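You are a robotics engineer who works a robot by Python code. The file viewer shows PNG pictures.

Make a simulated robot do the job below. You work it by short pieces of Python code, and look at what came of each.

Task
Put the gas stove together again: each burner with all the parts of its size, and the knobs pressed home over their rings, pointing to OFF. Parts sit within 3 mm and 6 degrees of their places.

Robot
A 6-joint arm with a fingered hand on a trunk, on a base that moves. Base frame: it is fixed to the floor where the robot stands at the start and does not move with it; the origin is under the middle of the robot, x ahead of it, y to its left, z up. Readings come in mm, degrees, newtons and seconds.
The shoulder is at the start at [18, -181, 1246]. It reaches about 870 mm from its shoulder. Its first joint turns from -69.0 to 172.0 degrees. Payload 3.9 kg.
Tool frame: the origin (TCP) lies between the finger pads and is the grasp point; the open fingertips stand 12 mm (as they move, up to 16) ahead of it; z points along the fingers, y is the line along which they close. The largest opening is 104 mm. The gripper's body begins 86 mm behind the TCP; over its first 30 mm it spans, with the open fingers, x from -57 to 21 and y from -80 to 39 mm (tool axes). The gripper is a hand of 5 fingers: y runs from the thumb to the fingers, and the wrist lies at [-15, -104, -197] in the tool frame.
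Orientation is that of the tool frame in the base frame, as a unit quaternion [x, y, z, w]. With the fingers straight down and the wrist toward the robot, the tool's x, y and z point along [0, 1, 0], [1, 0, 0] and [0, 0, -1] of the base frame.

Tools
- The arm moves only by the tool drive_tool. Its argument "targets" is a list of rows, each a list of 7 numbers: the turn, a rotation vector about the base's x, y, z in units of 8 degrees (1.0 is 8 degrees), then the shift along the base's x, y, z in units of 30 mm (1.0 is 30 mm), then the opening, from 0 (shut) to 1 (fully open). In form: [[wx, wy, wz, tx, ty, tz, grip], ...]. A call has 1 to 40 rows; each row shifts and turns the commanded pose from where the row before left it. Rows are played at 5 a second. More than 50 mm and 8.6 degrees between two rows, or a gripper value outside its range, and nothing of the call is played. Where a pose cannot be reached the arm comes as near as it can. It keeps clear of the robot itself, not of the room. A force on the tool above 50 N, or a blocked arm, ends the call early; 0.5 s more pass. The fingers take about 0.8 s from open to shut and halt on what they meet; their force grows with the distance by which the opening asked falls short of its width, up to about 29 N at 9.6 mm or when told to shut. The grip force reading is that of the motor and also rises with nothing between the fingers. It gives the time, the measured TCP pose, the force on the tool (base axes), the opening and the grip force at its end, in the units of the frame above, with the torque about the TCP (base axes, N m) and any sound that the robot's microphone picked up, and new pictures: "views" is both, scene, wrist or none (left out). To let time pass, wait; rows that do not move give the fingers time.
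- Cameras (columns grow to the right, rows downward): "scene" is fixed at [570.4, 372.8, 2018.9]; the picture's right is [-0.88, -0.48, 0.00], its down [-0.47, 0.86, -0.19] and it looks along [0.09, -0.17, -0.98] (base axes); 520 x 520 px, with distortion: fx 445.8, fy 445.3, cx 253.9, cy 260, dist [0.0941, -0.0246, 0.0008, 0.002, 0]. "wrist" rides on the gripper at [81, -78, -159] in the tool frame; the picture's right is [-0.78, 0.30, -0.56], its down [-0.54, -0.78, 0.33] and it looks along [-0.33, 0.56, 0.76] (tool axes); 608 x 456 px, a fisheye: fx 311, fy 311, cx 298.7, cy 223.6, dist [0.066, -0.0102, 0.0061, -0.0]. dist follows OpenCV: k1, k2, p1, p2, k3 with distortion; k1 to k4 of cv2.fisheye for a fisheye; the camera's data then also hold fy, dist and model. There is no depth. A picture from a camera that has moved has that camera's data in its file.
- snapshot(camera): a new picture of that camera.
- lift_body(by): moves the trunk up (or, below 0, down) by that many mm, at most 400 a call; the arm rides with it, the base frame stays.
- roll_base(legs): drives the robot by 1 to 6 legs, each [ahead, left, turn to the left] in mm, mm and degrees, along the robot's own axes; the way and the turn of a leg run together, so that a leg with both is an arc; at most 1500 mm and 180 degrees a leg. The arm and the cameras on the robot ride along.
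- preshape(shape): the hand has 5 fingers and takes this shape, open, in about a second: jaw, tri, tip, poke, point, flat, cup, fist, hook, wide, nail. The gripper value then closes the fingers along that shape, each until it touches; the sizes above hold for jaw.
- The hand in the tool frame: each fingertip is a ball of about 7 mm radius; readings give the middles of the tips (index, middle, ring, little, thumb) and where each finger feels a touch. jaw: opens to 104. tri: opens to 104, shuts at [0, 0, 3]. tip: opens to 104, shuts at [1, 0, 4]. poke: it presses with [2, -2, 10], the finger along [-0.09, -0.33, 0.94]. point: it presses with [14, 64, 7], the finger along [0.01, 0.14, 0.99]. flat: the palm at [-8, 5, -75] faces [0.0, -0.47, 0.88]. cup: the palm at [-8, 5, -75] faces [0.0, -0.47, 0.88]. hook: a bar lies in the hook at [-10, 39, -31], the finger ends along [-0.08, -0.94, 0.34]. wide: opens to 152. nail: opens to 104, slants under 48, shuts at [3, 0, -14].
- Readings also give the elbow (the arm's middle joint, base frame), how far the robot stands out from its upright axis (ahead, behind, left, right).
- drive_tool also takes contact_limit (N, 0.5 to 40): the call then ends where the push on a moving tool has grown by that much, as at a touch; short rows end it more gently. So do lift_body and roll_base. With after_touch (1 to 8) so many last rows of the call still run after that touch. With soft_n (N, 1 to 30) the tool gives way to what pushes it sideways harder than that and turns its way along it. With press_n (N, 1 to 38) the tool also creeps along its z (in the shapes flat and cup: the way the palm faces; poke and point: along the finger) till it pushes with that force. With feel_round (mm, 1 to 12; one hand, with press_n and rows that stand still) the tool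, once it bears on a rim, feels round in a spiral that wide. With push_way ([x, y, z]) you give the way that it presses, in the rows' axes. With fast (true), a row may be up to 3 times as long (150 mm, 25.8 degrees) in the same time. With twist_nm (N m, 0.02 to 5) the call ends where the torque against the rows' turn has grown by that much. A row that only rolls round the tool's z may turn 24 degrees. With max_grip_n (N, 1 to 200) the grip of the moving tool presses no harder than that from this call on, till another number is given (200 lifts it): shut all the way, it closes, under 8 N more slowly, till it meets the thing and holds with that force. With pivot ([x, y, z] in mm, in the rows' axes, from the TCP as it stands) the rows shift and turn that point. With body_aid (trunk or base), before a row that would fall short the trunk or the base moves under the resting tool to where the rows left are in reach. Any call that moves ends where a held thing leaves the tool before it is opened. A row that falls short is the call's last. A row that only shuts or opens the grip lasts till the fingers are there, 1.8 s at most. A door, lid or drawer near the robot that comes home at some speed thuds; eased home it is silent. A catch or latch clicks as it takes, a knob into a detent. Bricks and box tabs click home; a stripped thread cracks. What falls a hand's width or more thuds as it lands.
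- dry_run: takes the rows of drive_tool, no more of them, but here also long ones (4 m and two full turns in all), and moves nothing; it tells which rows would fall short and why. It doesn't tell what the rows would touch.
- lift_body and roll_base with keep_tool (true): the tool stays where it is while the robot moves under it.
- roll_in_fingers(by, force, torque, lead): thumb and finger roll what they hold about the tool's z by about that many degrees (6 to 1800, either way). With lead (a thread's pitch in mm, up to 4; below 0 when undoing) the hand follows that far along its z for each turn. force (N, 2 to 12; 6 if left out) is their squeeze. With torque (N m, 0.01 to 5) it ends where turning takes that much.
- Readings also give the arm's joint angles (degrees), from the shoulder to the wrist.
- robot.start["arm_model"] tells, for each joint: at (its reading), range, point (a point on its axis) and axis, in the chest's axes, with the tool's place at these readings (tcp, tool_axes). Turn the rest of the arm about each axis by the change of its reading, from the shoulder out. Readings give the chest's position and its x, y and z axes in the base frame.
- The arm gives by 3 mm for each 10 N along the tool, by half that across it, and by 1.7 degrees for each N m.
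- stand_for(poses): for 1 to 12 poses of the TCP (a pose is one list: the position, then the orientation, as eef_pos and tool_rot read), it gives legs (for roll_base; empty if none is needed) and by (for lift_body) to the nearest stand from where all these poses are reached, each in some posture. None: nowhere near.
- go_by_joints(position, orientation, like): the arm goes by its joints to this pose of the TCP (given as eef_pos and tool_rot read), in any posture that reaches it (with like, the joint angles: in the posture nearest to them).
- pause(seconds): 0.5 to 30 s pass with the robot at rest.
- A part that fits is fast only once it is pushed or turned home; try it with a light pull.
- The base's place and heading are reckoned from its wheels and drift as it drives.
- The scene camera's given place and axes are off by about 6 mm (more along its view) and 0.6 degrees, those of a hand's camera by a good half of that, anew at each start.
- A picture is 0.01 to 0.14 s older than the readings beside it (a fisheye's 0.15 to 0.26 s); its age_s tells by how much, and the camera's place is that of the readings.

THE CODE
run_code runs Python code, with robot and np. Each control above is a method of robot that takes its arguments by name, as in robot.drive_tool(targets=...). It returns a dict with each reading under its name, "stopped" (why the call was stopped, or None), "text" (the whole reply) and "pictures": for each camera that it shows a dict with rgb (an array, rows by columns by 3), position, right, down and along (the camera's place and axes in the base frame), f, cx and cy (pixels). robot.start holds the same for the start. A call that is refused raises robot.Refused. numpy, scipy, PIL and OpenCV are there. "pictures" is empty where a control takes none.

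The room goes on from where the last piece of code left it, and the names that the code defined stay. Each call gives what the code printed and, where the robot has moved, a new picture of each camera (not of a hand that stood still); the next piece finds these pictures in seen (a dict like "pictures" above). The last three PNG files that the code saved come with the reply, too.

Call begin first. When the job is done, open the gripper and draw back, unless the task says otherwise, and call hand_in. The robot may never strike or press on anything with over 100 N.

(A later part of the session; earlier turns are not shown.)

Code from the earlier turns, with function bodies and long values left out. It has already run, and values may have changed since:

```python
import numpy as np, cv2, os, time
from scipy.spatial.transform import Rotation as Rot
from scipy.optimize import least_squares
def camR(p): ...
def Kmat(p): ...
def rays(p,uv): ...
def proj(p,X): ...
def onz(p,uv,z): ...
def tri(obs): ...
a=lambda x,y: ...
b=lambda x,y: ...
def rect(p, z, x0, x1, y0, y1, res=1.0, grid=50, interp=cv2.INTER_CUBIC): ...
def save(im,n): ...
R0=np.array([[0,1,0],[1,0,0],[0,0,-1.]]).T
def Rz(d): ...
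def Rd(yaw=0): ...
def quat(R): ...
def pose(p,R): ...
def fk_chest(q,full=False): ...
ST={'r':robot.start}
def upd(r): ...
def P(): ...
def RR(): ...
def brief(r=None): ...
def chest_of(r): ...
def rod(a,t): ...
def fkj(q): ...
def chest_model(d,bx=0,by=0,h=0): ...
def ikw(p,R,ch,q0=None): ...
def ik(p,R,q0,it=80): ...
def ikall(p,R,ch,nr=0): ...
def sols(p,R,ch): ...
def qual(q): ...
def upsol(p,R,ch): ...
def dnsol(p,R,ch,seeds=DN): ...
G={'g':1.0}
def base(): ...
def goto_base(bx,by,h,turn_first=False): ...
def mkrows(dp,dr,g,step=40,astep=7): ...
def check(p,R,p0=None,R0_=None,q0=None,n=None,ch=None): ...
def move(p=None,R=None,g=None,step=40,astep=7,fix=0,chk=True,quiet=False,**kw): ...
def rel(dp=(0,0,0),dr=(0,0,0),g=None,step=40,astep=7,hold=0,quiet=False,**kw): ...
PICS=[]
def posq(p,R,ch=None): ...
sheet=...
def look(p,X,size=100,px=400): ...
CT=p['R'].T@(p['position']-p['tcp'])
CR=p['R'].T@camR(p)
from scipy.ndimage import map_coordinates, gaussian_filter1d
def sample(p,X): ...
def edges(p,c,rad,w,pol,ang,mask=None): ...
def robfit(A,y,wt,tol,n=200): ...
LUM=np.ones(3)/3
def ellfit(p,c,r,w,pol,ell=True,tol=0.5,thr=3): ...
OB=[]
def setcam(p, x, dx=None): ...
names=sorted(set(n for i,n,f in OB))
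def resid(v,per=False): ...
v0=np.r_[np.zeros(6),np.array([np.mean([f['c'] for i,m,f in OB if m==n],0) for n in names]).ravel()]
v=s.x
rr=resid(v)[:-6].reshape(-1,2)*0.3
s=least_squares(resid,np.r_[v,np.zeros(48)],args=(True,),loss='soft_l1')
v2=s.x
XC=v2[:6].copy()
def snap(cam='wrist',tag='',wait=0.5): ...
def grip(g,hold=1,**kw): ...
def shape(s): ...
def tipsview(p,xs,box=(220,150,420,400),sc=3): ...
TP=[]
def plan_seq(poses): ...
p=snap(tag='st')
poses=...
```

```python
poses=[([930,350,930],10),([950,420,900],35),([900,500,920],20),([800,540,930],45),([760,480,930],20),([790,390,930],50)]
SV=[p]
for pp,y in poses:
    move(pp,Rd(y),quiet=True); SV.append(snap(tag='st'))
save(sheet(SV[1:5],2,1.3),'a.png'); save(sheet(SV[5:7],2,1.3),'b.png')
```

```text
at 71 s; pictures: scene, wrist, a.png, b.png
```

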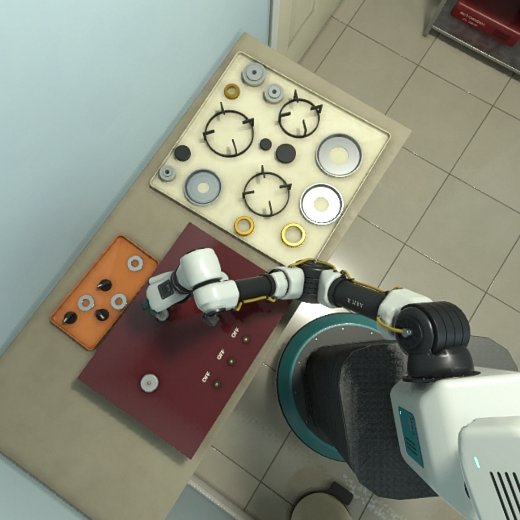

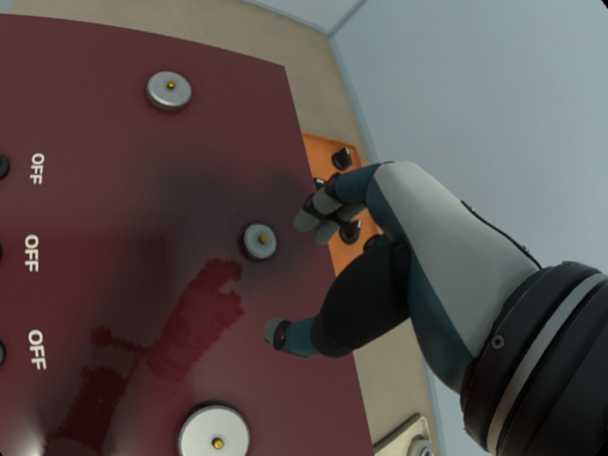

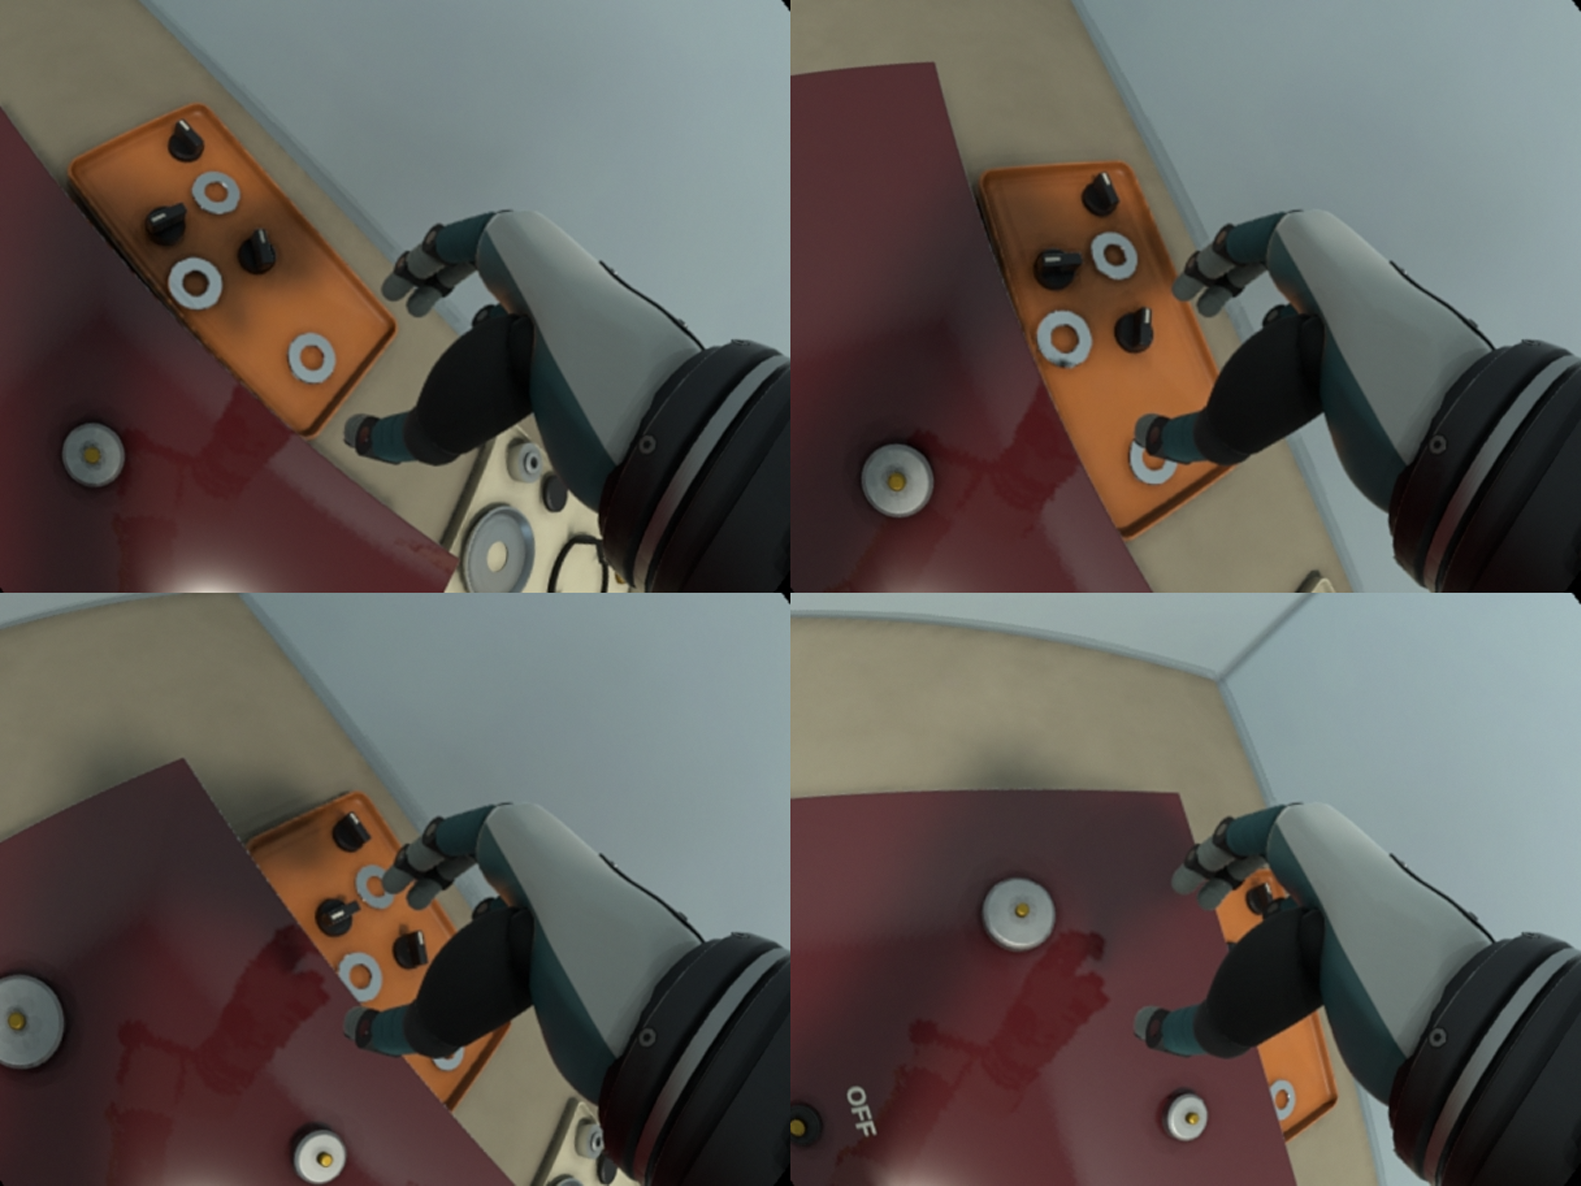

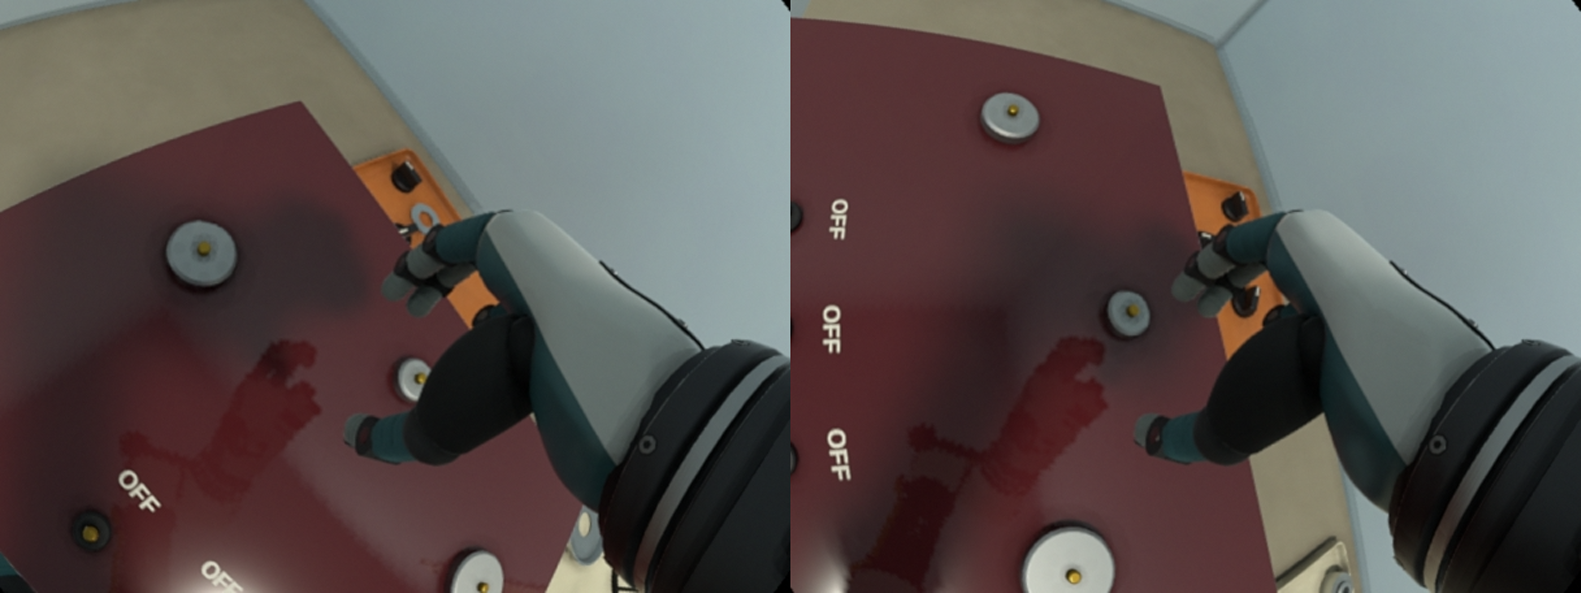

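```python
def sh2(x,y,nc=2,sc=1.3):
    x=(x+.5)/sc-.5; y=(y+.5)/sc-.5; i=int(y//456)*nc+int(x//608); return i,(x%608,y%456)
def T(grp,*pts):
    o=[]
    for g,x,y in pts:
        i,uv=sh2(x,y); o.append((grp[g][i],uv))
    return tri(o)
grp={'a':SV[1:5],'b':SV[5:7]}
print('corner FL',T(grp,('a',934,62),('a',184,758),('a',1179,793),('b',301,101),('b',1160,86)))
print('jetS',T(grp,('a',91,455),('a',897,481),('a',325,1160),('a',1192,1119),('b',420,378),('b',1133,310)))
print('jetM',T(grp,('a',17,1021),('a',1021,910),('b',204,247),('b',1013,110)))
print('jetL',T(grp,('b',483,587),('b',1074,576)))
print('stem',T(grp,('a',797,1127),('b',90,534)))
print('ring1',T(grp,('a',215,192),('a',1114,256),('b',424,218)))
print('ring2',T(grp,('a',195,283),('a',1064,339),('a',359,977)))
print('ring3',T(grp,('a',312,358),('a',1152,459),('a',1281,1100)))
save(sheet([look(SV[2],[1050,552,785],80),look(SV[2],[978,503,785],80),look(SV[2],[1015,432,785],80),look(SV[2],[958,452,775],80),
look(SV[1],[1050,552,785],80),look(SV[1],[978,503,785],80),look(SV[1],[1015,432,785],80),look(SV[1],[975,340,775],80),
look(SV[3],[978,503,785],80),look(SV[3],[1015,432,785],80),look(SV[5],[610,505,845],60),look(SV[4],[610,505,845],60)],4),'a.png')
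save(rect(SV[2],773,880,1130,280,620,0.3,20),'b.png')
```

```text
corner FL (array([919.4 , 667.38, 845.77]), array([0.25, 1.01, 1.76, 0.94, 0.39]))
jetS (array([814.98, 429.91, 860.59]), array([0.24, 0.69, 1.12, 1.78, 0.32, 0.96]))
jetM (array([753.71, 590.36, 859.95]), array([1.4 , 2.1 , 0.85, 0.31]))
jetL (array([730.72, 285.97, 863.9 ]), array([0.25, 0.25]))
stem (array([602.37, 511.76, 851.09]), array([1.4, 1.4]))
ring1 (array([1032.68,  507.15,  774.2 ]), array([0.86, 1.3 , 1.63]))
ring2 (array([954.94, 459.55, 776.44]), array([0.26, 0.31, 0.12]))
ring3 (array([973.68, 345.69, 773.25]), array([0.57, 1.65, 1.19]))
at 71 s; pictures: a.png, b.png
```

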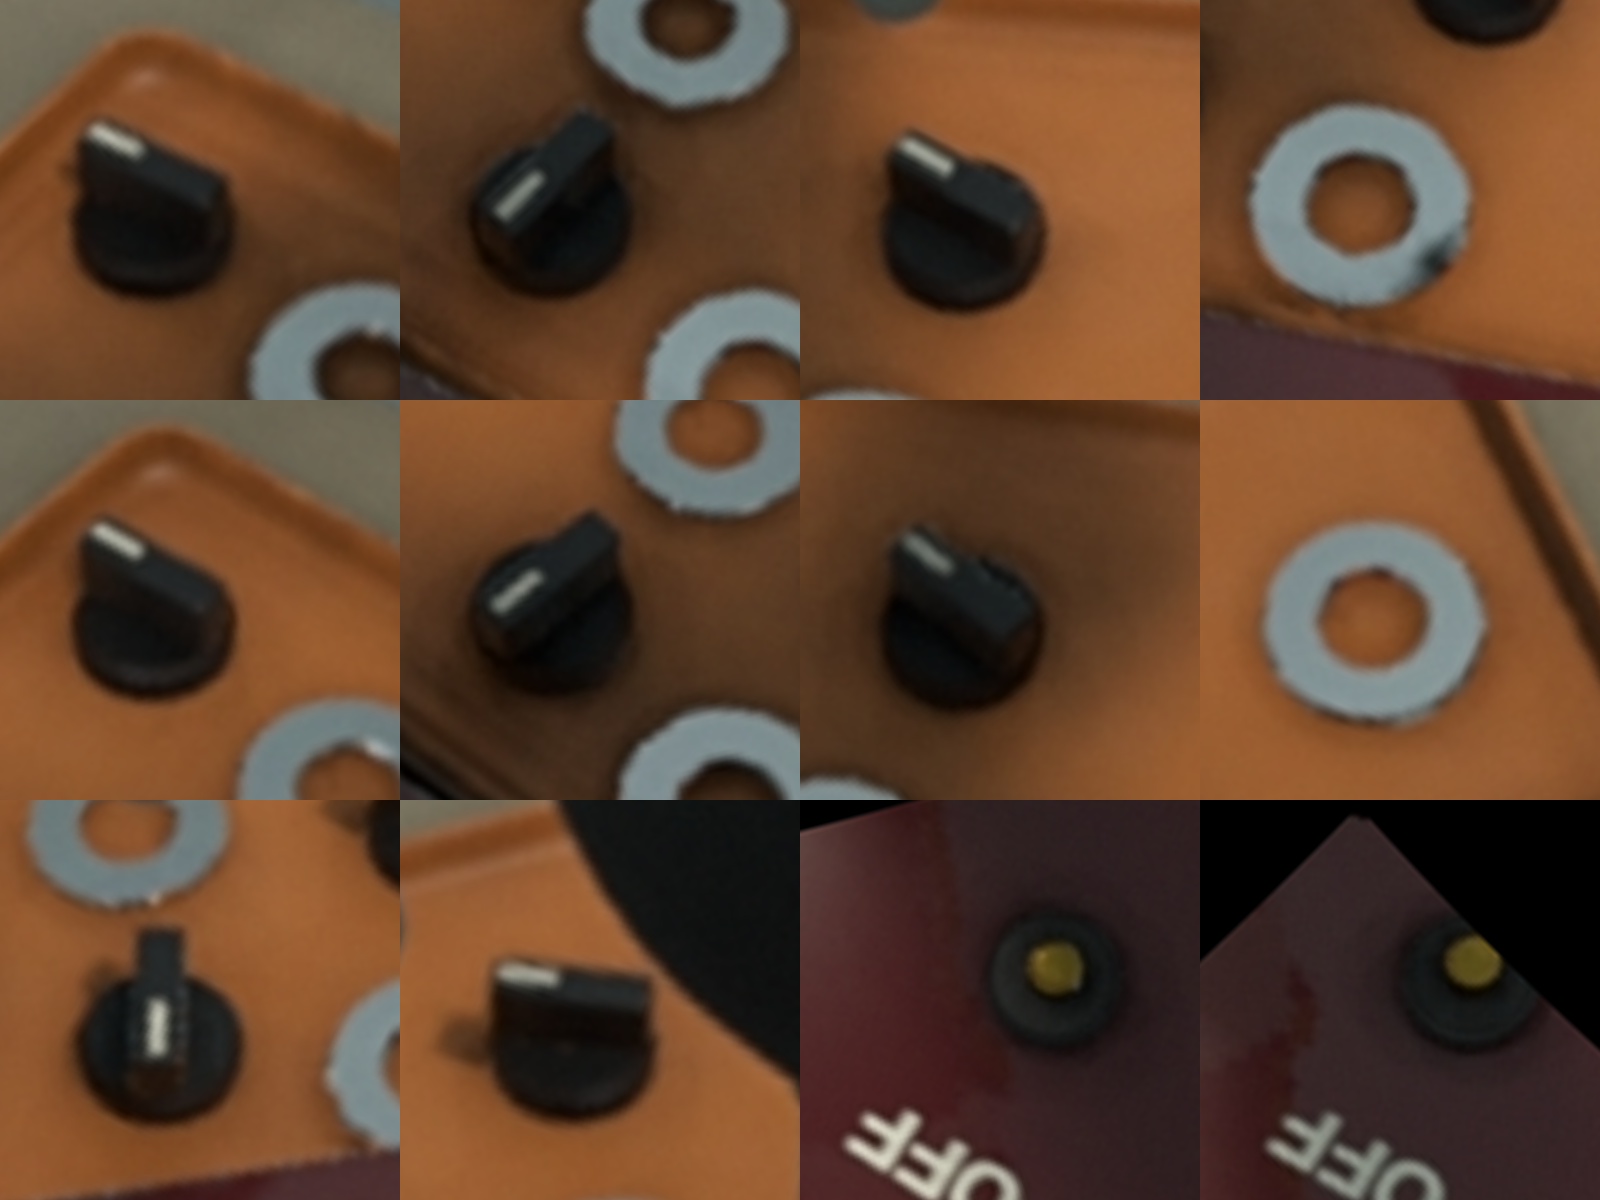

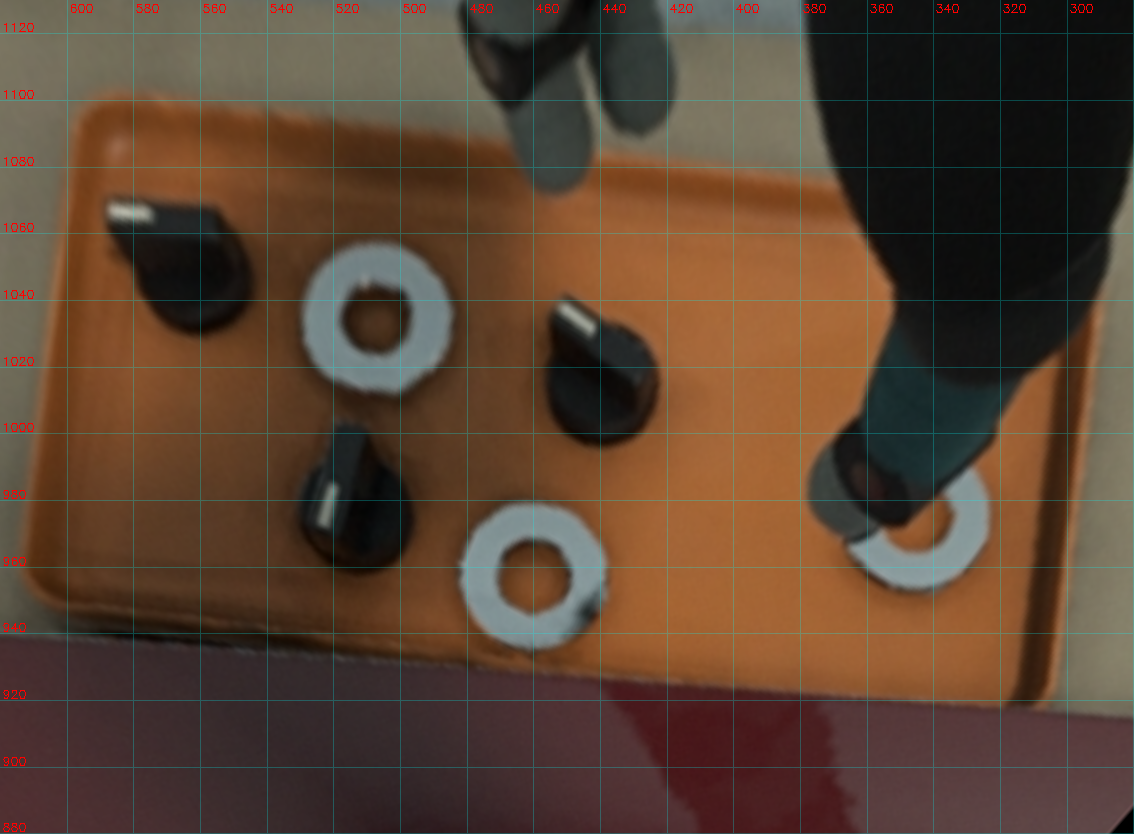

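```python
def brief(r=None):
    r=r or ST['r']
    R=Rot.from_quat(r['tool_rot']).as_matrix()
    e=Rot.from_matrix(R@R0.T).as_euler('xyz',degrees=True)
    skip=('stopped','text','time_s','eef_pos','tool_rot','wrist_force','moment','finger_gap','grasp_force','shape','fingertips','joint angles','elbow','trunk travel left (down, up)','robot x, y, heading','stands out','chest position','chest axes','pictures','arm_model',"joints allow a turn about the tool's z of")
    extra={k:v for k,v in r.items() if k not in skip}
    print('t',r['time_s'],'p',r['eef_pos'],'e',e.round(1),'F',r['wrist_force'],'gap',r['finger_gap'],'gf',r['grasp_force'],'STOP:'+str(r['stopped']) if r['stopped'] else '',extra if extra else '')
move([830,510,880],Rd(35)); p=snap(tag='st'); SV.append(p)
move([830,510,865],Rd(35))
r=rel([0,0,-16],step=1.0,contact_limit=2); print(r['text'])
r=upd(robot.pause(seconds=1)); brief(); print(ST['r']['fingertips'])
rel([0,0,25])
```

```text
t 72.6 p [829.5, 511.5, 879.5] e [ 0.2 -0.4 35.1] F [0.6, -0.6, 0.2] gap 61.1 gf 0.2  
t 73.9 p [830.0, 509.2, 865.2] e [-0.3  0.3 34.6] F [-0.5, -0.1, 0.8] gap 61.1 gf 0.1  
t 76.0 p [829.9, 511.4, 860.0] e [-0.2  0.  34.6] F [-0.6, -0.1, 1.1] gap 60.8 gf 0.0 STOP:stopped in row 8: the force on the tool changed by as much as was asked; the commanded pose now lies on the row's line, as far along as the tool got {'touch': [None, [-10.5, 37.2, 11.8], None, None, None], 'stopped in row 8': "the force on the tool changed by as much as was asked; the commanded pose now lies on the row's line, as far along as the tool got"}
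time_s: 76.0
eef_pos: [829.9, 511.4, 860.0]
tool_rot: [0.465, 0.885, -0.001, 0.001]
wrist_force: [-0.6, -0.1, 1.1]
moment: [0.07, -0.06, 0.0]
finger_gap: 60.8
grasp_force: 0.0
shape: tri
fingertips: [[9.0, 37.8, 3.7], [-9.0, 38.0, 3.1], [-24.6, -7.2, -54.4], [-36.4, -8.7, -62.0], [-0.1, -38.8, 3.1]]
touch: [-, [-10.5, 37.2, 11.8], -, -, -]
joint angles: [40.8, 1.5, 0.0, 80.6, 0.5, -80.6, 0.7]
elbow: [484.1, 324.2, 946.9]
joints allow a turn about the tool's z of: [100.0, -80.0]
trunk travel left (down, up): [-299.0, 159.0]
robot x, y, heading: [168.3, 334.1, 36.1]
stands out: [707.0, 321.0, 284.0, 307.0]
chest position: [163.0, 328.3, 1195.3]
chest axes: [[0.8091, 0.5835, -0.0692], [-0.5848, 0.8112, 0.002], [0.0574, 0.0388, 0.9976]]
stopped in row 8: the force on the tool changed by as much as was asked; the commanded pose now lies on the row's line, as far along as the tool got
t 77.0 p [829.6, 511.3, 859.9] e [-0.2  0.1 34.6] F [-0.3, -0.3, 1.2] gap 61.3 gf 0.1  {'mean force': [-0.04, -0.2, 1.41], 'touch': [None, [-11.0, 37.6, 12.2], None, None, None]}
[[9.0, 37.8, 3.7], [-9.0, 38.0, 3.1], [-24.6, -7.2, -54.4], [-36.4, -8.7, -62.0], [-0.1, -38.8, 3.1]]
t 77.7 p [831.0, 510.2, 884.2] e [-0.2  0.1 34.6] F [-0.2, -0.4, 0.4] gap 61.3 gf 0.0
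at 78 s; pictures: scene, wrist
```

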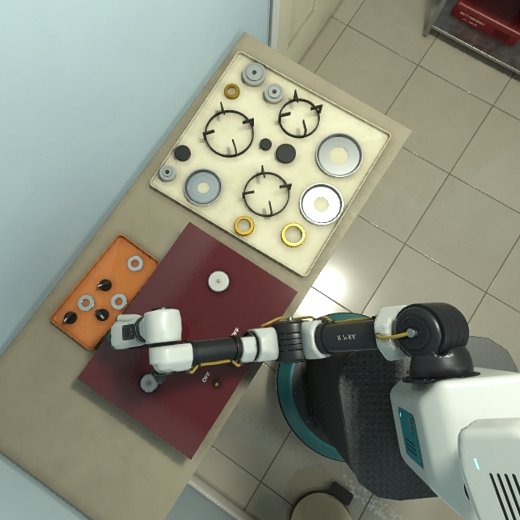

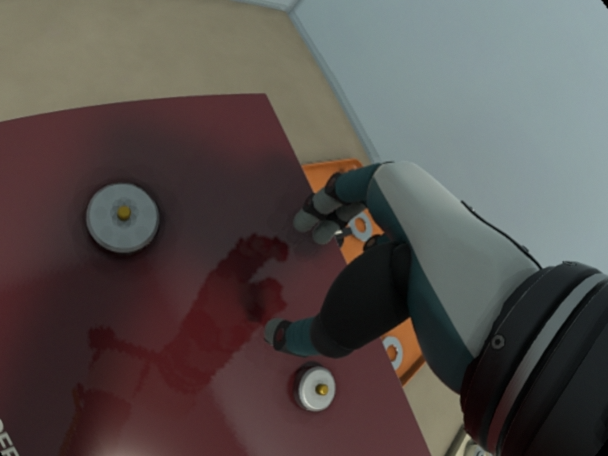

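```python
def settle(t=0.5): return upd(robot.pause(seconds=t))
settle(); p0=P(); cmd=np.zeros(3)
for d in ([0,0,20],[10,0,0],[1,0,0],[1,0,0],[-1,0,0],[-1,0,0],[-1,0,0],[0,1,0],[0,1,0],[0,-1,0],[0,-1,0],[0,-1,0],[0,0,-10],[0,0,-10],[0,0,10],[-40,20,0],[40,-20,0]):
    rel(d,quiet=True); a_=P(); settle(); b_=P(); cmd+=d
    print(d,'err at end',a_-p0-cmd,'settled',b_-p0-cmd, Rot.from_matrix(RR()@R0.T).as_euler('xyz',degrees=True).round(1),ST['r']['chest position'])
```

```text
[0, 0, 20] err at end [-1.1  0.4 -0.9] settled [-1.1  0.5 -0.8] [-0.1  0.2 34.6] [163.2, 328.4, 1195.3]
[10, 0, 0] err at end [ 0.2  0.6 -0.5] settled [ 0.   0.6 -0.8] [-0.1  0.2 34.6] [163.3, 328.4, 1195.3]
[1, 0, 0] err at end [-0.4  0.1 -0.5] settled [-0.5  0.2 -0.6] [-0.2  0.3 34.6] [163.3, 328.4, 1195.3]
[1, 0, 0] err at end [-2.  -0.6  0.4] settled [-1.9 -0.7  0.5] [-0.1  0.2 34.6] [163.3, 328.4, 1195.3]
[-1, 0, 0] err at end [-1.2 -0.2  0.9] settled [-1.2 -0.1  0.8] [-0.2  0.3 34.6] [163.3, 328.4, 1195.3]
[-1, 0, 0] err at end [-0.8 -1.2  0.2] settled [-0.8 -1.2  0.1] [-0.2  0.3 34.6] [163.3, 328.4, 1195.3]
[-1, 0, 0] err at end [-2.1  0.2  1.2] settled [-2.1  0.2  1. ] [-0.2  0.3 34.6] [163.3, 328.4, 1195.3]
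[0, 1, 0] err at end [-2.1 -0.8  1.1] settled [-2.1 -0.6  1.1] [-0.1  0.2 34.6] [163.3, 328.4, 1195.3]
[0, 1, 0] err at end [-1.5 -1.2  1.3] settled [-1.5 -1.3  1.4] [-0.1  0.2 34.6] [163.3, 328.4, 1195.3]
[0, -1, 0] err at end [-0.7 -0.7 -0.1] settled [-0.7 -0.7 -0.3] [-0.2  0.3 34.6] [163.3, 328.4, 1195.3]
[0, -1, 0] err at end [-0.8  0.4  0.8] settled [-0.7  0.4  0.9] [-0.1  0.2 34.6] [163.3, 328.4, 1195.3]
[0, -1, 0] err at end [-1.9 -0.2  1.8] settled [-1.9 -0.3  1.6] [-0.2  0.3 34.6] [163.3, 328.4, 1195.3]
[0, 0, -10] err at end [-0.5 -0.4  0. ] settled [-0.5 -0.2  0.3] [-0.2  0.3 34.6] [163.3, 328.4, 1195.3]
[0, 0, -10] err at end [-0.4 -0.6 -0.2] settled [-0.4 -0.7 -0.3] [-0.1  0.2 34.6] [163.3, 328.4, 1195.3]
[0, 0, 10] err at end [-2.3 -0.3  0.3] settled [-2.1 -0.2  0.4] [-0.2  0.3 34.6] [163.2, 328.4, 1195.3]
[-40, 20, 0] err at end [-1.7 -0.5  0.2] settled [-1.7 -0.9  0.4] [-0.1  0.2 34.6] [162.9, 328.6, 1195.3]
[40, -20, 0] err at end [-1.9 -0.7  1.1] settled [-1.4 -0.6  0.9] [-0.2  0.3 34.6] [163.3, 328.4, 1195.3]
at 97 s; pictures: scene, wrist
```

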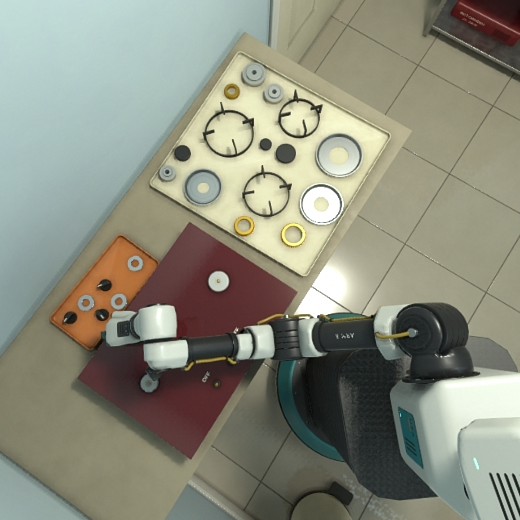

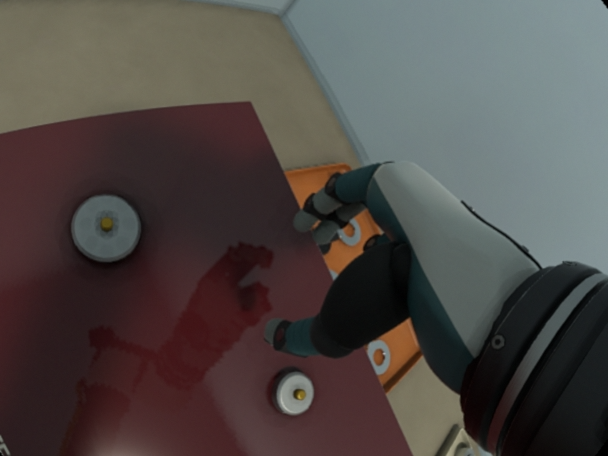

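```python
pA=snap(); cmd=np.zeros(3)
def sockM(p): return ellfit(p,[754,590,855],21,5,[0,-1,0],ell=False,tol=0.3)
fA=sockM(pA); print(fA['c'],fA['r'],fA['frac'])
for d in ([1,0,0],[1,0,0],[1,0,0],[-1,0,0],[-1,0,0],[-1,0,0],[0,1,0],[0,1,0],[0,-1,0],[0,-1,0],[0,0,10],[0,0,-10],[30,-30,0],[-30,30,0]):
    rel(d,quiet=True); cmd+=d; p=snap()
    q=dict(p); q['R']=pA['R']; q['tcp']=pA['tcp']+cmd; setcam(q,XC)
    print(d,'by command',(sockM(q)['c']-fA['c'])[:2],'by reading',(sockM(p)['c']-fA['c'])[:2])
```

```text
[753.78 590.34 855.  ] 21.938827383634727 0.8444444444444444
[1, 0, 0] by command [ 1.04 -0.13] by reading [-0.06 -0.01]
[1, 0, 0] by command [ 0.63 -0.03] by reading [ 0.1  -0.92]
[1, 0, 0] by command [ 0.6  -0.73] by reading [-1.49  0.  ]
[-1, 0, 0] by command [ 0.71 -0.33] by reading [-0.22 -0.27]
[-1, 0, 0] by command [0.68 0.15] by reading [-0.69  0.02]
[-1, 0, 0] by command [0.58 0.29] by reading [-0.69 -1.33]
[0, 1, 0] by command [1.15 0.19] by reading [-0.87 -1.07]
[0, 1, 0] by command [1.63 0.12] by reading [-1.64 -0.41]
[0, -1, 0] by command [ 1.21 -0.3 ] by reading [-1.5   0.19]
[0, -1, 0] by command [ 1.41 -0.15] by reading [-0.43  0.45]
[0, 0, 10] by command [0.56 0.01] by reading [-0.77 -0.09]
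[0, 0, -10] by command [1.62 0.24] by reading [0.34 0.25]
[30, -30, 0] by command [1.44 0.36] by reading [ 0.02 -0.28]
[-30, 30, 0] by command [ 0.52 -0.32] by reading [-0.64 -0.58]
at 112 s; pictures: scene, wrist
```

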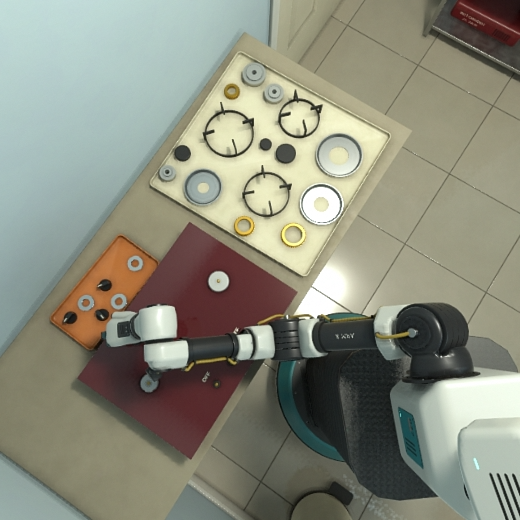

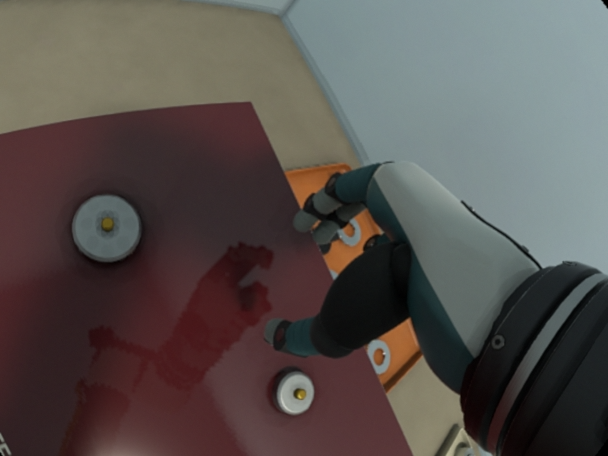

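```python
# more landmark observations on the stove stand
OB2=[]
ims=[]
for p in SV+[pA]:
    im=cv2.resize(p['rgb'],None,fx=2,fy=2,interpolation=cv2.INTER_CUBIC)
    for n,c,r,pol,ell in [('r1',[1033,507,775],22,[-.5,0,1],0),('r2',[955,460,775],22,[-.5,0,1],0),('r3',[974,346,775],22,[-.5,0,1],0)]:
        f=ellfit(p,c,r,5,-np.array(pol),ell=False,tol=0.4,thr=6)
        if f and f['frac']>0.7:
            print(p['id'],n,f['c'],'%.2f %.2f'%(f['r'],f['frac'])); OB2.append((p,n,f))
# stove edges: back edge and left edge
def line_edges(p,A,B,w,pol,n=60,thr=4):
    A=np.array(A,float);B=np.array(B,float); d=(B-A)/np.linalg.norm(B-A); nn=np.array([d[1],-d[0],0])
    t=np.arange(-w,w+.01,0.2); X=(A+np.linspace(0,1,n)[:,None]*(B-A))[:,None]+t[None,:,None]*nn
    v,ok=sample(p,X); g=gaussian_filter1d(v,2.5,axis=1,order=1,mode='nearest')*5
    s=np.linalg.norm(g,axis=-1) if pol is None else g@np.array(pol,float)
    i=s[:,2:-2].argmax(1)+2; k=np.arange(n); a_,b_,c_=s[k,i-1],s[k,i],s[k,i+1]
    off=t[i]+0.2*np.clip(0.5*(a_-c_)/np.minimum(a_-2*b_+c_,-1e-6),-1,1); good=ok[k,i]&(b_>thr)
    Am=np.c_[np.ones(n),np.linspace(0,1,n)]
    x,inl=robfit(Am[good],off[good],np.minimum(b_[good],15),0.4)
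    if x is None or inl.sum()<12: return None
    Xe=X[k,0]+(off+w)[:,None]*nn
    return proj(p,Xe[good][inl])
LE=[]
for p in SV+[pA]:
    for n,A,B in [('back',[879,190,846],[919,660,846]),('left',[915,668,846],[580,696,846])]:
        u=line_edges(p,A,B,7,[0,1,0])
        if u is not None:
            X=onz(p,u,846); LE.append((p,n,u)); 
            k=np.polyfit(X[:,1],X[:,0],1) if n=='back' else np.polyfit(X[:,0],X[:,1],1)
            print(p['id'],n,len(u),np.degrees(np.arctan(k[0])).round(2),np.polyval(k,500 if n=='back' else 800).round(1))
```

```text
16 r1 [1033.65  508.5   775.  ] 21.92 0.87
16 r2 [957.17 461.4  775.  ] 21.92 0.86
16 r3 [975.42 348.3  775.  ] 21.82 0.93
17 r1 [1032.45  506.63  775.  ] 21.85 0.88
17 r2 [955.9  460.12 775.  ] 21.74 0.97
17 r3 [974.22 346.6  775.  ] 21.75 0.94
18 r1 [1033.52  506.64  775.  ] 22.10 0.79
18 r2 [956.55 459.95 775.  ] 21.72 0.96
19 r1 [1033.29  505.88  775.  ] 22.18 0.76
16 back 57 4.13 907.5
16 left 29 -3.88 676.2
17 back 30 4.18 907.1
18 back 32 4.2 907.2
18 left 17 -3.91 675.6
19 back 43 4.07 907.3
19 left 21 -4.01 675.4
20 back 24 4.22 905.6
20 left 49 -4.19 678.1
21 back 25 4.13 907.7
21 left 44 -4.01 676.0
22 back 34 4.14 906.9
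22 left 47 -3.92 676.8
23 back 31 4.09 907.1
23 left 39 -4.0 676.5
24 back 32 4.21 906.7
24 left 37 -4.21 676.9
at 112 s; pictures: none, as the robot has not moved
```

```python
XC0=XC.copy()
views=PICS[:8]+SV+[pA]; vid={p['id']:k for k,p in enumerate(views)}
allob=[(PICS[i],n,f) for i,n,f in OB]+OB2
nm=sorted(set(n for p,n,f in allob))
pt=dict(views[0]); TPTS=pt['tcp']+np.array([[10,35,4],[-8,35,3],[0,-35,3],[0,80,-14],[1,-29,-15],[1,28,-14]])@pt['R'].T
setcam(pt,XC0); TUV=proj(pt,TPTS)
def res2(v,zt):
    x=v[:6]; ln=v[6:11]; L=v[11:11+3*len(nm)].reshape(-1,3); D=v[11+3*len(nm):].reshape(-1,6); out=[]
    for k,p in enumerate(views): setcam(p,x,D[k])
    for p,n,f in allob: out.append((proj(p,L[nm.index(n)])[0]-f['cuv'])/0.25)
    for p,n,u in LE:
        X=onz(p,u[[0,len(u)//2,-1]],ln[0]); k=np.polyfit(*(onz(p,u,ln[0])[:,[1,0] if n=='back' else [0,1]].T),1)
        if n=='back': out.append((np.polyval(k,X[:,1])-(ln[1]+ln[2]/100*(X[:,1]-500)))/0.25)
        else: out.append((np.polyval(k,X[:,0])-(ln[3]+ln[4]/100*(X[:,0]-800)))/0.25)
    setcam(pt,x); out.append((proj(pt,TPTS)-TUV).ravel()/1.5)
    out+=[x[:3]/4,x[3:]/0.35,(D[:,:3]/0.55).ravel(),(D[:,3:]/0.08).ravel(),[(ln[0]-848)/zt]]
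    return np.concatenate(out)
v0=np.r_[XC0,846,907,7.2,676,-7,np.array([np.mean([f['c'] for i,m,f in allob if m==n],0) for n in nm]).ravel(),np.zeros(6*len(views))]
for zt in (100,0.8):
    s=least_squares(res2,v0,args=(zt,),loss='soft_l1',max_nfev=25); v=s.x; v0=v
    print(v[:6],v[6:11],s.cost); print(np.sqrt(np.diag(np.linalg.inv(s.jac.T@s.jac)))[:8])
for n,l in zip(nm,v[11:11+3*len(nm)].reshape(-1,3)): print(n,l)
print(v[11+3*len(nm):].reshape(-1,6))
```

```text
[ 1.45 -4.61 -0.18  0.11 -0.12  0.06] [845.7  906.96   7.32 676.74  -7.32] 25.606658807611698
[0.59 0.68 0.89 0.11 0.08 0.13 1.18 0.79]
[ 1.73 -5.11 -1.03  0.08 -0.13  0.02] [847.1  906.22   7.28 676.36  -7.22] 26.659710698640325
[0.59 0.67 0.83 0.11 0.08 0.13 0.93 0.72]
capL [ 754.22 -154.17  782.79]
capM [1021.75   -5.85  781.01]
capS [ 819.76 -150.    783.51]
crL [617.68  51.77 778.81]
crM [753.41  96.73 778.77]
crS [ 992.7  -250.4   778.74]
dS [915.27  54.05 784.52]
r1 [1030.17  506.8   778.57]
r2 [953.22 460.19 781.01]
r3 [971.1  348.52 781.08]
[[ 0.41  0.03  1.3  -0.03 -0.09  0.05]
 [-0.65 -0.51 -0.68 -0.04  0.03  0.01]
 [ 0.98  0.15 -0.07  0.05 -0.01 -0.02]
 [ 0.04  0.13 -0.61 -0.   -0.   -0.  ]
 [-0.11  0.99 -0.12  0.02  0.   -0.03]
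 [-0.25  0.04 -0.09  0.01  0.05  0.06]
 [ 0.54 -0.5   0.28 -0.03 -0.01 -0.06]
 [-0.93 -0.08  0.46 -0.    0.01  0.  ]
 [-0.4  -0.3   0.18 -0.01  0.05 -0.04]
 [-0.06  0.32  0.06  0.02 -0.01  0.02]
 [-0.05  0.67 -0.25  0.    0.04  0.04]
 [-0.32  0.41  0.13  0.03  0.   -0.05]
 [ 0.94 -1.61  0.2  -0.03 -0.09  0.04]
 [-0.19  0.27 -0.06  0.    0.03 -0.01]
 [ 0.18 -0.09  0.08 -0.    0.02 -0.04]
 [ 0.05 -0.13 -0.03  0.02  0.   -0.03]
 [ 0.2  -0.33 -0.01 -0.02 -0.05  0.05]]
at 112 s; pictures: none, as the robot has not moved
```

```python
XC=np.array([1.8,-5.2,-1.3,0.08,-0.13,0.02])
for p in PICS:
    if p['cam']=='wrist': setcam(p,XC)
def chest_model(d,bx=0,by=0,h=0):
    cp=np.array([np.interp(d,[0,52,152,350],[-20,-8,17.5,60]),-2.5,1246.7-d]); cR=Rot.from_euler('y',np.interp(d,[0,52,152,350],[1.85,4.0,9.9,20]),degrees=True).as_matrix()
    return Rz(h)@cp+[bx,by,0],Rz(h)@cR
def dnow(): return 1246.7-ST['r']['chest position'][2]
def front(y): return 492+0.0725*y
def score(p,yaw,st,ezmin=905):
    ch=chest_model(st[3],*st[:3]); R=Rd(yaw) if np.isscalar(yaw) else yaw
    q,n,pp=ikw(p,R,ch,[50,20,0,80,20,-85,0])
    if n>1 or q[5]>-30 or q[1]>70 or q[0]<10: return -50
    m,s=qual(q); el=pp[2]
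    ec=max(el[2]-ezmin,front(el[1])-el[0]-90)
    return min(m*3,s,30+ec*2,100)
def find_stand(poses,ds=(52,),hs=None,n=250,cur_bonus=True,seed=0):
    rs=np.random.RandomState(seed); c=np.mean([p for p,y in poses],0)
    def feas(st): return -70<=st[0]<=front(st[1])-305 and st[1]<=345+0.35*max(0,st[0]-100) and st[1]>-420 and 0<=st[3]<=200
    def f(st):
        m=999
        for p,y in poses:
            m=min(m,score(p,y,st))
            if m<0: break
        return m
    cand=[]
    for k in range(n):
        h=rs.uniform(0,80) if hs is None else rs.choice(hs); rho=rs.uniform(640,860); an=np.radians(h+rs.uniform(-50,-18))
        st=np.array([c[0]-rho*np.cos(an),c[1]-rho*np.sin(an),h,rs.choice(ds)]); st[0]=np.clip(st[0],-70,front(st[1])-305)
        if feas(st): cand.append((f(st),st))
    cand.sort(key=lambda t:-t[0]); bs,best=cand[0]
    for k in range(n//2):
        st=best+rs.randn(4)*[12,20,4 if hs is None else 0,0]; st[0]=np.clip(st[0],-70,front(st[1])-305)
        if feas(st):
            s=f(st)
            if s>bs: bs,best=s,st
    return best.round(0),round(bs)
t0=time.time()
for nm_,ps in [('K1 -2',[([1046,561,795],-2),([1046,561,900],-2)]),('K2 85',[([974,513,795],85),([974,513,900],85)]),('K3 -45',[([1012,440,795],-45),([1012,440,900],-45)]),('K3 135',[([1012,440,795],135),([1012,440,900],135)]),
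  ('r1 85',[([1032,507,770],85),([1032,507,900],85)]),('r1 60',[([1032,507,770],60),([1032,507,900],60)]),('r2 85',[([955,460,770],85),([955,460,900],85)]),('stems',[([602,512,870],86),([592,372,870],86),([602,512,930],86),([592,372,930],86)])]:
    print(nm_,find_stand(ps,ds=(52,100,150)),round(time.time()-t0))
```

```text
K1 -2 (array([214., 376.,  57., 150.]), 70) 2
K2 85 (array([213., 355.,  56., 150.]), 57) 3
K3 -45 (array([215., 380.,  38., 150.]), 57) 5
K3 135 (array([206., 258.,  44., 100.]), -50) 9
r1 85 (array([211., 325.,  44., 100.]), -50) 12
r1 60 (array([215., 385.,  54., 150.]), 52) 13
r2 85 (array([205., 259.,  58., 150.]), 60) 15
stems (array([-34., 132.,  59.,  52.]), 81) 17
at 112 s; pictures: none, as the robot has not moved
```

```python
def yawrange(p,st,ez=905):
    ch=chest_model(st[3],*st[:3]); out=[]
    for sg in (1,-1):
        q=np.array([50,20,0,80,20,-85,0.])
        for ry in range(0,171,10):
            q,n,pp=ikw(p,Rd(st[2]+sg*ry),ch,q)
            if n>1: break
            m,s=qual(q); 
            if m<3 or s<20: break
            out.append((st[2]+sg*ry,round(m),round(s),round(pp[2][2])))
    out.sort(); return out
for st in ([213,365,50,150],[213,365,50,52]):
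  print(st)
  for p in ([850,520,875],[850,640,875],[800,560,875],[780,660,875],[850,350,875],[800,480,875],[1046,561,795],[974,513,795],[1012,440,795]):
    o=yawrange(p,st); print(p,(o[0],o[-1],min(t[3] for t in o)) if o else None)
```

```text
[213, 365, 50, 150]
[850, 520, 875] ((10, 4, 85, 841), (120, 4, 80, 931), 841)
[850, 640, 875] ((-30, 6, 122, 907), (110, 6, 88, 932), 865)
[800, 560, 875] ((30, 4, 78, 828), (120, 4, 90, 906), 828)
[780, 660, 875] ((-20, 5, 140, 881), (110, 3, 109, 892), 847)
[850, 350, 875] None
[800, 480, 875] None
[1046, 561, 795] ((-10, 29, 42, 972), (50, 29, 27, 993), 948)
[974, 513, 795] ((-70, 16, 31, 990), (100, 22, 26, 991), 868)
[1012, 440, 795] ((-70, 19, 27, 993), (80, 29, 37, 971), 884)
[213, 365, 50, 52]
[850, 520, 875] ((-50, 3, 125, 952), (130, 5, 69, 1015), 914)
[850, 640, 875] ((-60, 12, 46, 1065), (120, 16, 50, 1050), 942)
[800, 560, 875] ((-40, 5, 139, 936), (130, 5, 89, 984), 900)
[780, 660, 875] ((-50, 6, 93, 1001), (140, 4, 66, 1026), 921)
[850, 350, 875] None
[800, 480, 875] ((-30, 4, 126, 901), (130, 10, 83, 994), 894)
[1046, 561, 795] None
[974, 513, 795] ((-40, 26, 41, 1027), (70, 42, 45, 1021), 960)
[1012, 440, 795] ((-40, 25, 36, 1030), (60, 35, 30, 1040), 975)
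at 112 s; pictures: none, as the robot has not moved
```

```python
TH=np.radians(np.arange(0,360,5.))
def circ(x,y,z,r): return np.c_[x+r*np.cos(TH),y+r*np.sin(TH),np.full(len(TH),z)]
def hull(uv):
    i=cv2.convexHull(uv.astype(np.float32),returnPoints=False).ravel(); H=uv[i]
    E=np.roll(H,-1,0)-H; L=np.linalg.norm(E,axis=1); k=L>1e-6; H=H[k];E=E[k];L=L[k]
    N=np.c_[E[:,1],-E[:,0]]/L[:,None]
    if ((H-H.mean(0))*N).sum()<0: N=-N
    return H,E,L,N
def sdist(h,u): H,E,L,N=h; return (u@N.T-(H*N).sum(1)).max(1)
def sdU(hs,u): return np.min([sdist(h,u) for h in hs],0)
def samp2(p,uv):
    if '_f' not in p: p['_f']=p['rgb'].astype(np.float32)
    sh=uv.shape[:-1]; u=uv.reshape(-1,2)
    return np.stack([map_coordinates(p['_f'][...,k],[u[:,1],u[:,0]],order=1,mode='nearest') for k in range(3)],-1).reshape(sh+(3,))
def find_edges(p,comps,pol,w,thr=4,sp=1.5,occ=None,keep=None):
    hs=[hull(proj(p,c)) for c in comps]; U=[];NN=[]
    for j,(H,E,L,N) in enumerate(hs):
        s=np.arange(0,L.sum(),sp); cl=np.r_[0,np.cumsum(L)]; i=np.searchsorted(cl,s,side='right')-1
        u=H[i]+E[i]*((s-cl[i])/L[i])[:,None]; n=N[i]; k=np.ones(len(u),bool)
        for m,h in enumerate(hs):
            if m!=j: k&=sdist(h,u)>0.5
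        U.append(u[k]);NN.append(n[k])
    U=np.vstack(U);NN=np.vstack(NN); tot=len(U)
    k=(U[:,0]>3)&(U[:,0]<p['rgb'].shape[1]-4)&(U[:,1]>3)&(U[:,1]<p['rgb'].shape[0]-4)
    if occ:
        for c in occ: k&=sdist(hull(proj(p,c)),U)>2
    if keep is not None: k&=keep(U,NN)
    U=U[k];NN=NN[k]
    if len(U)==0: return np.zeros((0,2)),tot
    t=np.arange(-w-1,w+1.01,0.25); v=samp2(p,U[:,None]+t[None,:,None]*NN[:,None])
    g=gaussian_filter1d(v,2.5,axis=1,order=1,mode='nearest')*4
    s=np.linalg.norm(g,axis=-1)/1.7 if pol is None else g@np.array(pol,float)
    i=s[:,3:-3].argmax(1)+3; k=np.arange(len(U)); a_,b_,c_=s[k,i-1],s[k,i],s[k,i+1]
    off=t[i]+0.25*np.clip(0.5*(a_-c_)/np.minimum(a_-2*b_+c_,-1e-6),-1,1); good=(b_>thr)&(b_>=a_)&(b_>=c_)
    return (U+off[:,None]*NN)[good],tot
def fitmodel(ps,model,par,free,ws=(8,4,2,1.5),prior=None,verbose=True):
    # model(par,pic) -> list of features dict(c=[components],pol=,occ=,keep=,thr=)
    if isinstance(ps,dict): ps=[ps]
    par=dict(par); par0=dict(par)
    for w in ws:
        Es=[[find_edges(p,f['c'],f['pol'],w,f.get('thr',4),occ=f.get('occ'),keep=f.get('keep')) for f in model(par,p)] for p in ps]
        def res(x,pr=True):
            q=dict(par); q.update(zip(free,x)); out=[]
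            for p,E in zip(ps,Es):
                for f,(u,tot) in zip(model(q,p),E):
                    if len(u): out.append(sdU([hull(proj(p,c)) for c in f['c']],u))
            if pr and prior: out.append([(q[k]-par0[k])/s*0.3 for k,s in prior.items()])
            return np.concatenate(out) if out else np.zeros(1)
        x0=np.array([par[k] for k in free],float)
        s=least_squares(lambda d:res(x0+d-10),np.full(len(x0),10.),loss='cauchy',f_scale=max(0.35,w/5),diff_step=0.004,max_nfev=15); par.update(zip(free,x0+s.x-10))
    e=res([par[k] for k in free],False); tot=sum(t for E in Es for u,t in E)
    par['frac']=(np.abs(e)<0.7).sum()/tot; par['rms']=np.sqrt(np.mean(e[np.abs(e)<1]**2)) if (np.abs(e)<1).any() else 9
    if verbose: print({k:round(float(par[k]),2) for k in list(free)+['frac','rms']})
    return par
def overlay(p,feats,px=500,mar=14,extra=None):
    us=[proj(p,c) for f in feats for c in f['c']]; al=np.vstack(us); lo=al.min(0)-mar; hi=al.max(0)+mar; sz=(hi-lo).max(); lo=(lo+hi)/2-sz/2; sc=px/sz
    M=np.array([[sc,0,-lo[0]*sc],[0,sc,-lo[1]*sc]]); im=cv2.warpAffine(np.ascontiguousarray(p['rgb']),M,(px,px),flags=cv2.INTER_CUBIC)
    im=(255*(im/255.)**0.75).astype(np.uint8)
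    for u in us:
        H,E,L,N=hull(u); s=np.arange(0,L.sum(),9/sc); cl=np.r_[0,np.cumsum(L)]; i=np.searchsorted(cl,s,side='right')-1
        for v in (H[i]+E[i]*((s-cl[i])/L[i])[:,None]-lo)*sc: cv2.circle(im,(int(v[0]*8),int(v[1]*8)),8,(0,255,0),-1,cv2.LINE_AA,3)
    return im
def box(x,y,a,l0,l1,w,z0,z1):
    c,s=np.cos(np.radians(a)),np.sin(np.radians(a))
    return np.array([[x+c*l-s*v,y+s*l+c*v,z] for l in (l0,l1) for v in (-w/2,w/2) for z in (z0,z1)])
KD=dict(r=16.3,h=8,L=30,W=9,H=26,m0=2.5,m1=14,mw=3)
def knob(q,p=None):
    x,y,z,a=q['x'],q['y'],q['z'],q['a']
    return [dict(c=[np.vstack([circ(x,y,z+0.5,q['r']),circ(x,y,z+q['h'],q['r'])]),box(x,y,a,-q['L']/2,q['L']/2,q['W'],z+q['h'],z+q['H'])],pol=[1,0,0]),
            dict(c=[box(x,y,a,q['m0'],q['m1'],q['mw'],z+q['H'],z+q['H']+.01)],pol=-LUM,thr=10)]
KN={}
vs=[SV[0],SV[1],SV[2],SV[3]]
for n,(x,y,a) in {'K1':(1044,560,88),'K2':(973,512,175),'K3':(1011,440,45)}.items():
    q=fitmodel(vs,knob,dict(KD,x=x,y=y,z=775,a=a),['x','y','z','a','H'],ws=(5,3))
    KN[n]=fitmodel(vs,knob,q,['x','y','z','a','r','h','L','W','H','m0','m1','mw'],ws=(2,1.5))
save(sheet([overlay(p,knob(KN[n]),400) for n in KN for p in vs],4),'a.png')
```

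```text
{'x': 1044.07, 'y': 560.4, 'z': 774.17, 'a': 83.26, 'H': 24.23, 'frac': 0.87, 'rms': 0.33}
{'x': 1044.26, 'y': 560.4, 'z': 774.4, 'a': 82.04, 'r': 16.55, 'h': 5.56, 'L': 30.74, 'W': 9.09, 'H': 23.74, 'm0': 3.03, 'm1': 14.29, 'mw': 3.98, 'frac': 0.92, 'rms': 0.31}
{'x': 972.81, 'y': 512.41, 'z': 773.62, 'a': 164.61, 'H': 24.92, 'frac': 0.86, 'rms': 0.38}
{'x': 972.94, 'y': 512.39, 'z': 774.43, 'a': 164.39, 'r': 16.65, 'h': 6.11, 'L': 29.79, 'W': 8.58, 'H': 24.01, 'm0': 2.12, 'm1': 14.11, 'mw': 3.2, 'frac': 0.88, 'rms': 0.35}
{'x': 1010.33, 'y': 439.96, 'z': 774.98, 'a': 51.19, 'H': 24.48, 'frac': 0.89, 'rms': 0.38}
{'x': 1010.5, 'y': 439.86, 'z': 775.48, 'a': 51.02, 'r': 16.6, 'h': 6.27, 'L': 30.45, 'W': 8.89, 'H': 23.64, 'm0': 3.15, 'm1': 14.05, 'mw': 3.6, 'frac': 0.92, 'rms': 0.37}
at 112 s; pictures: a.png
```

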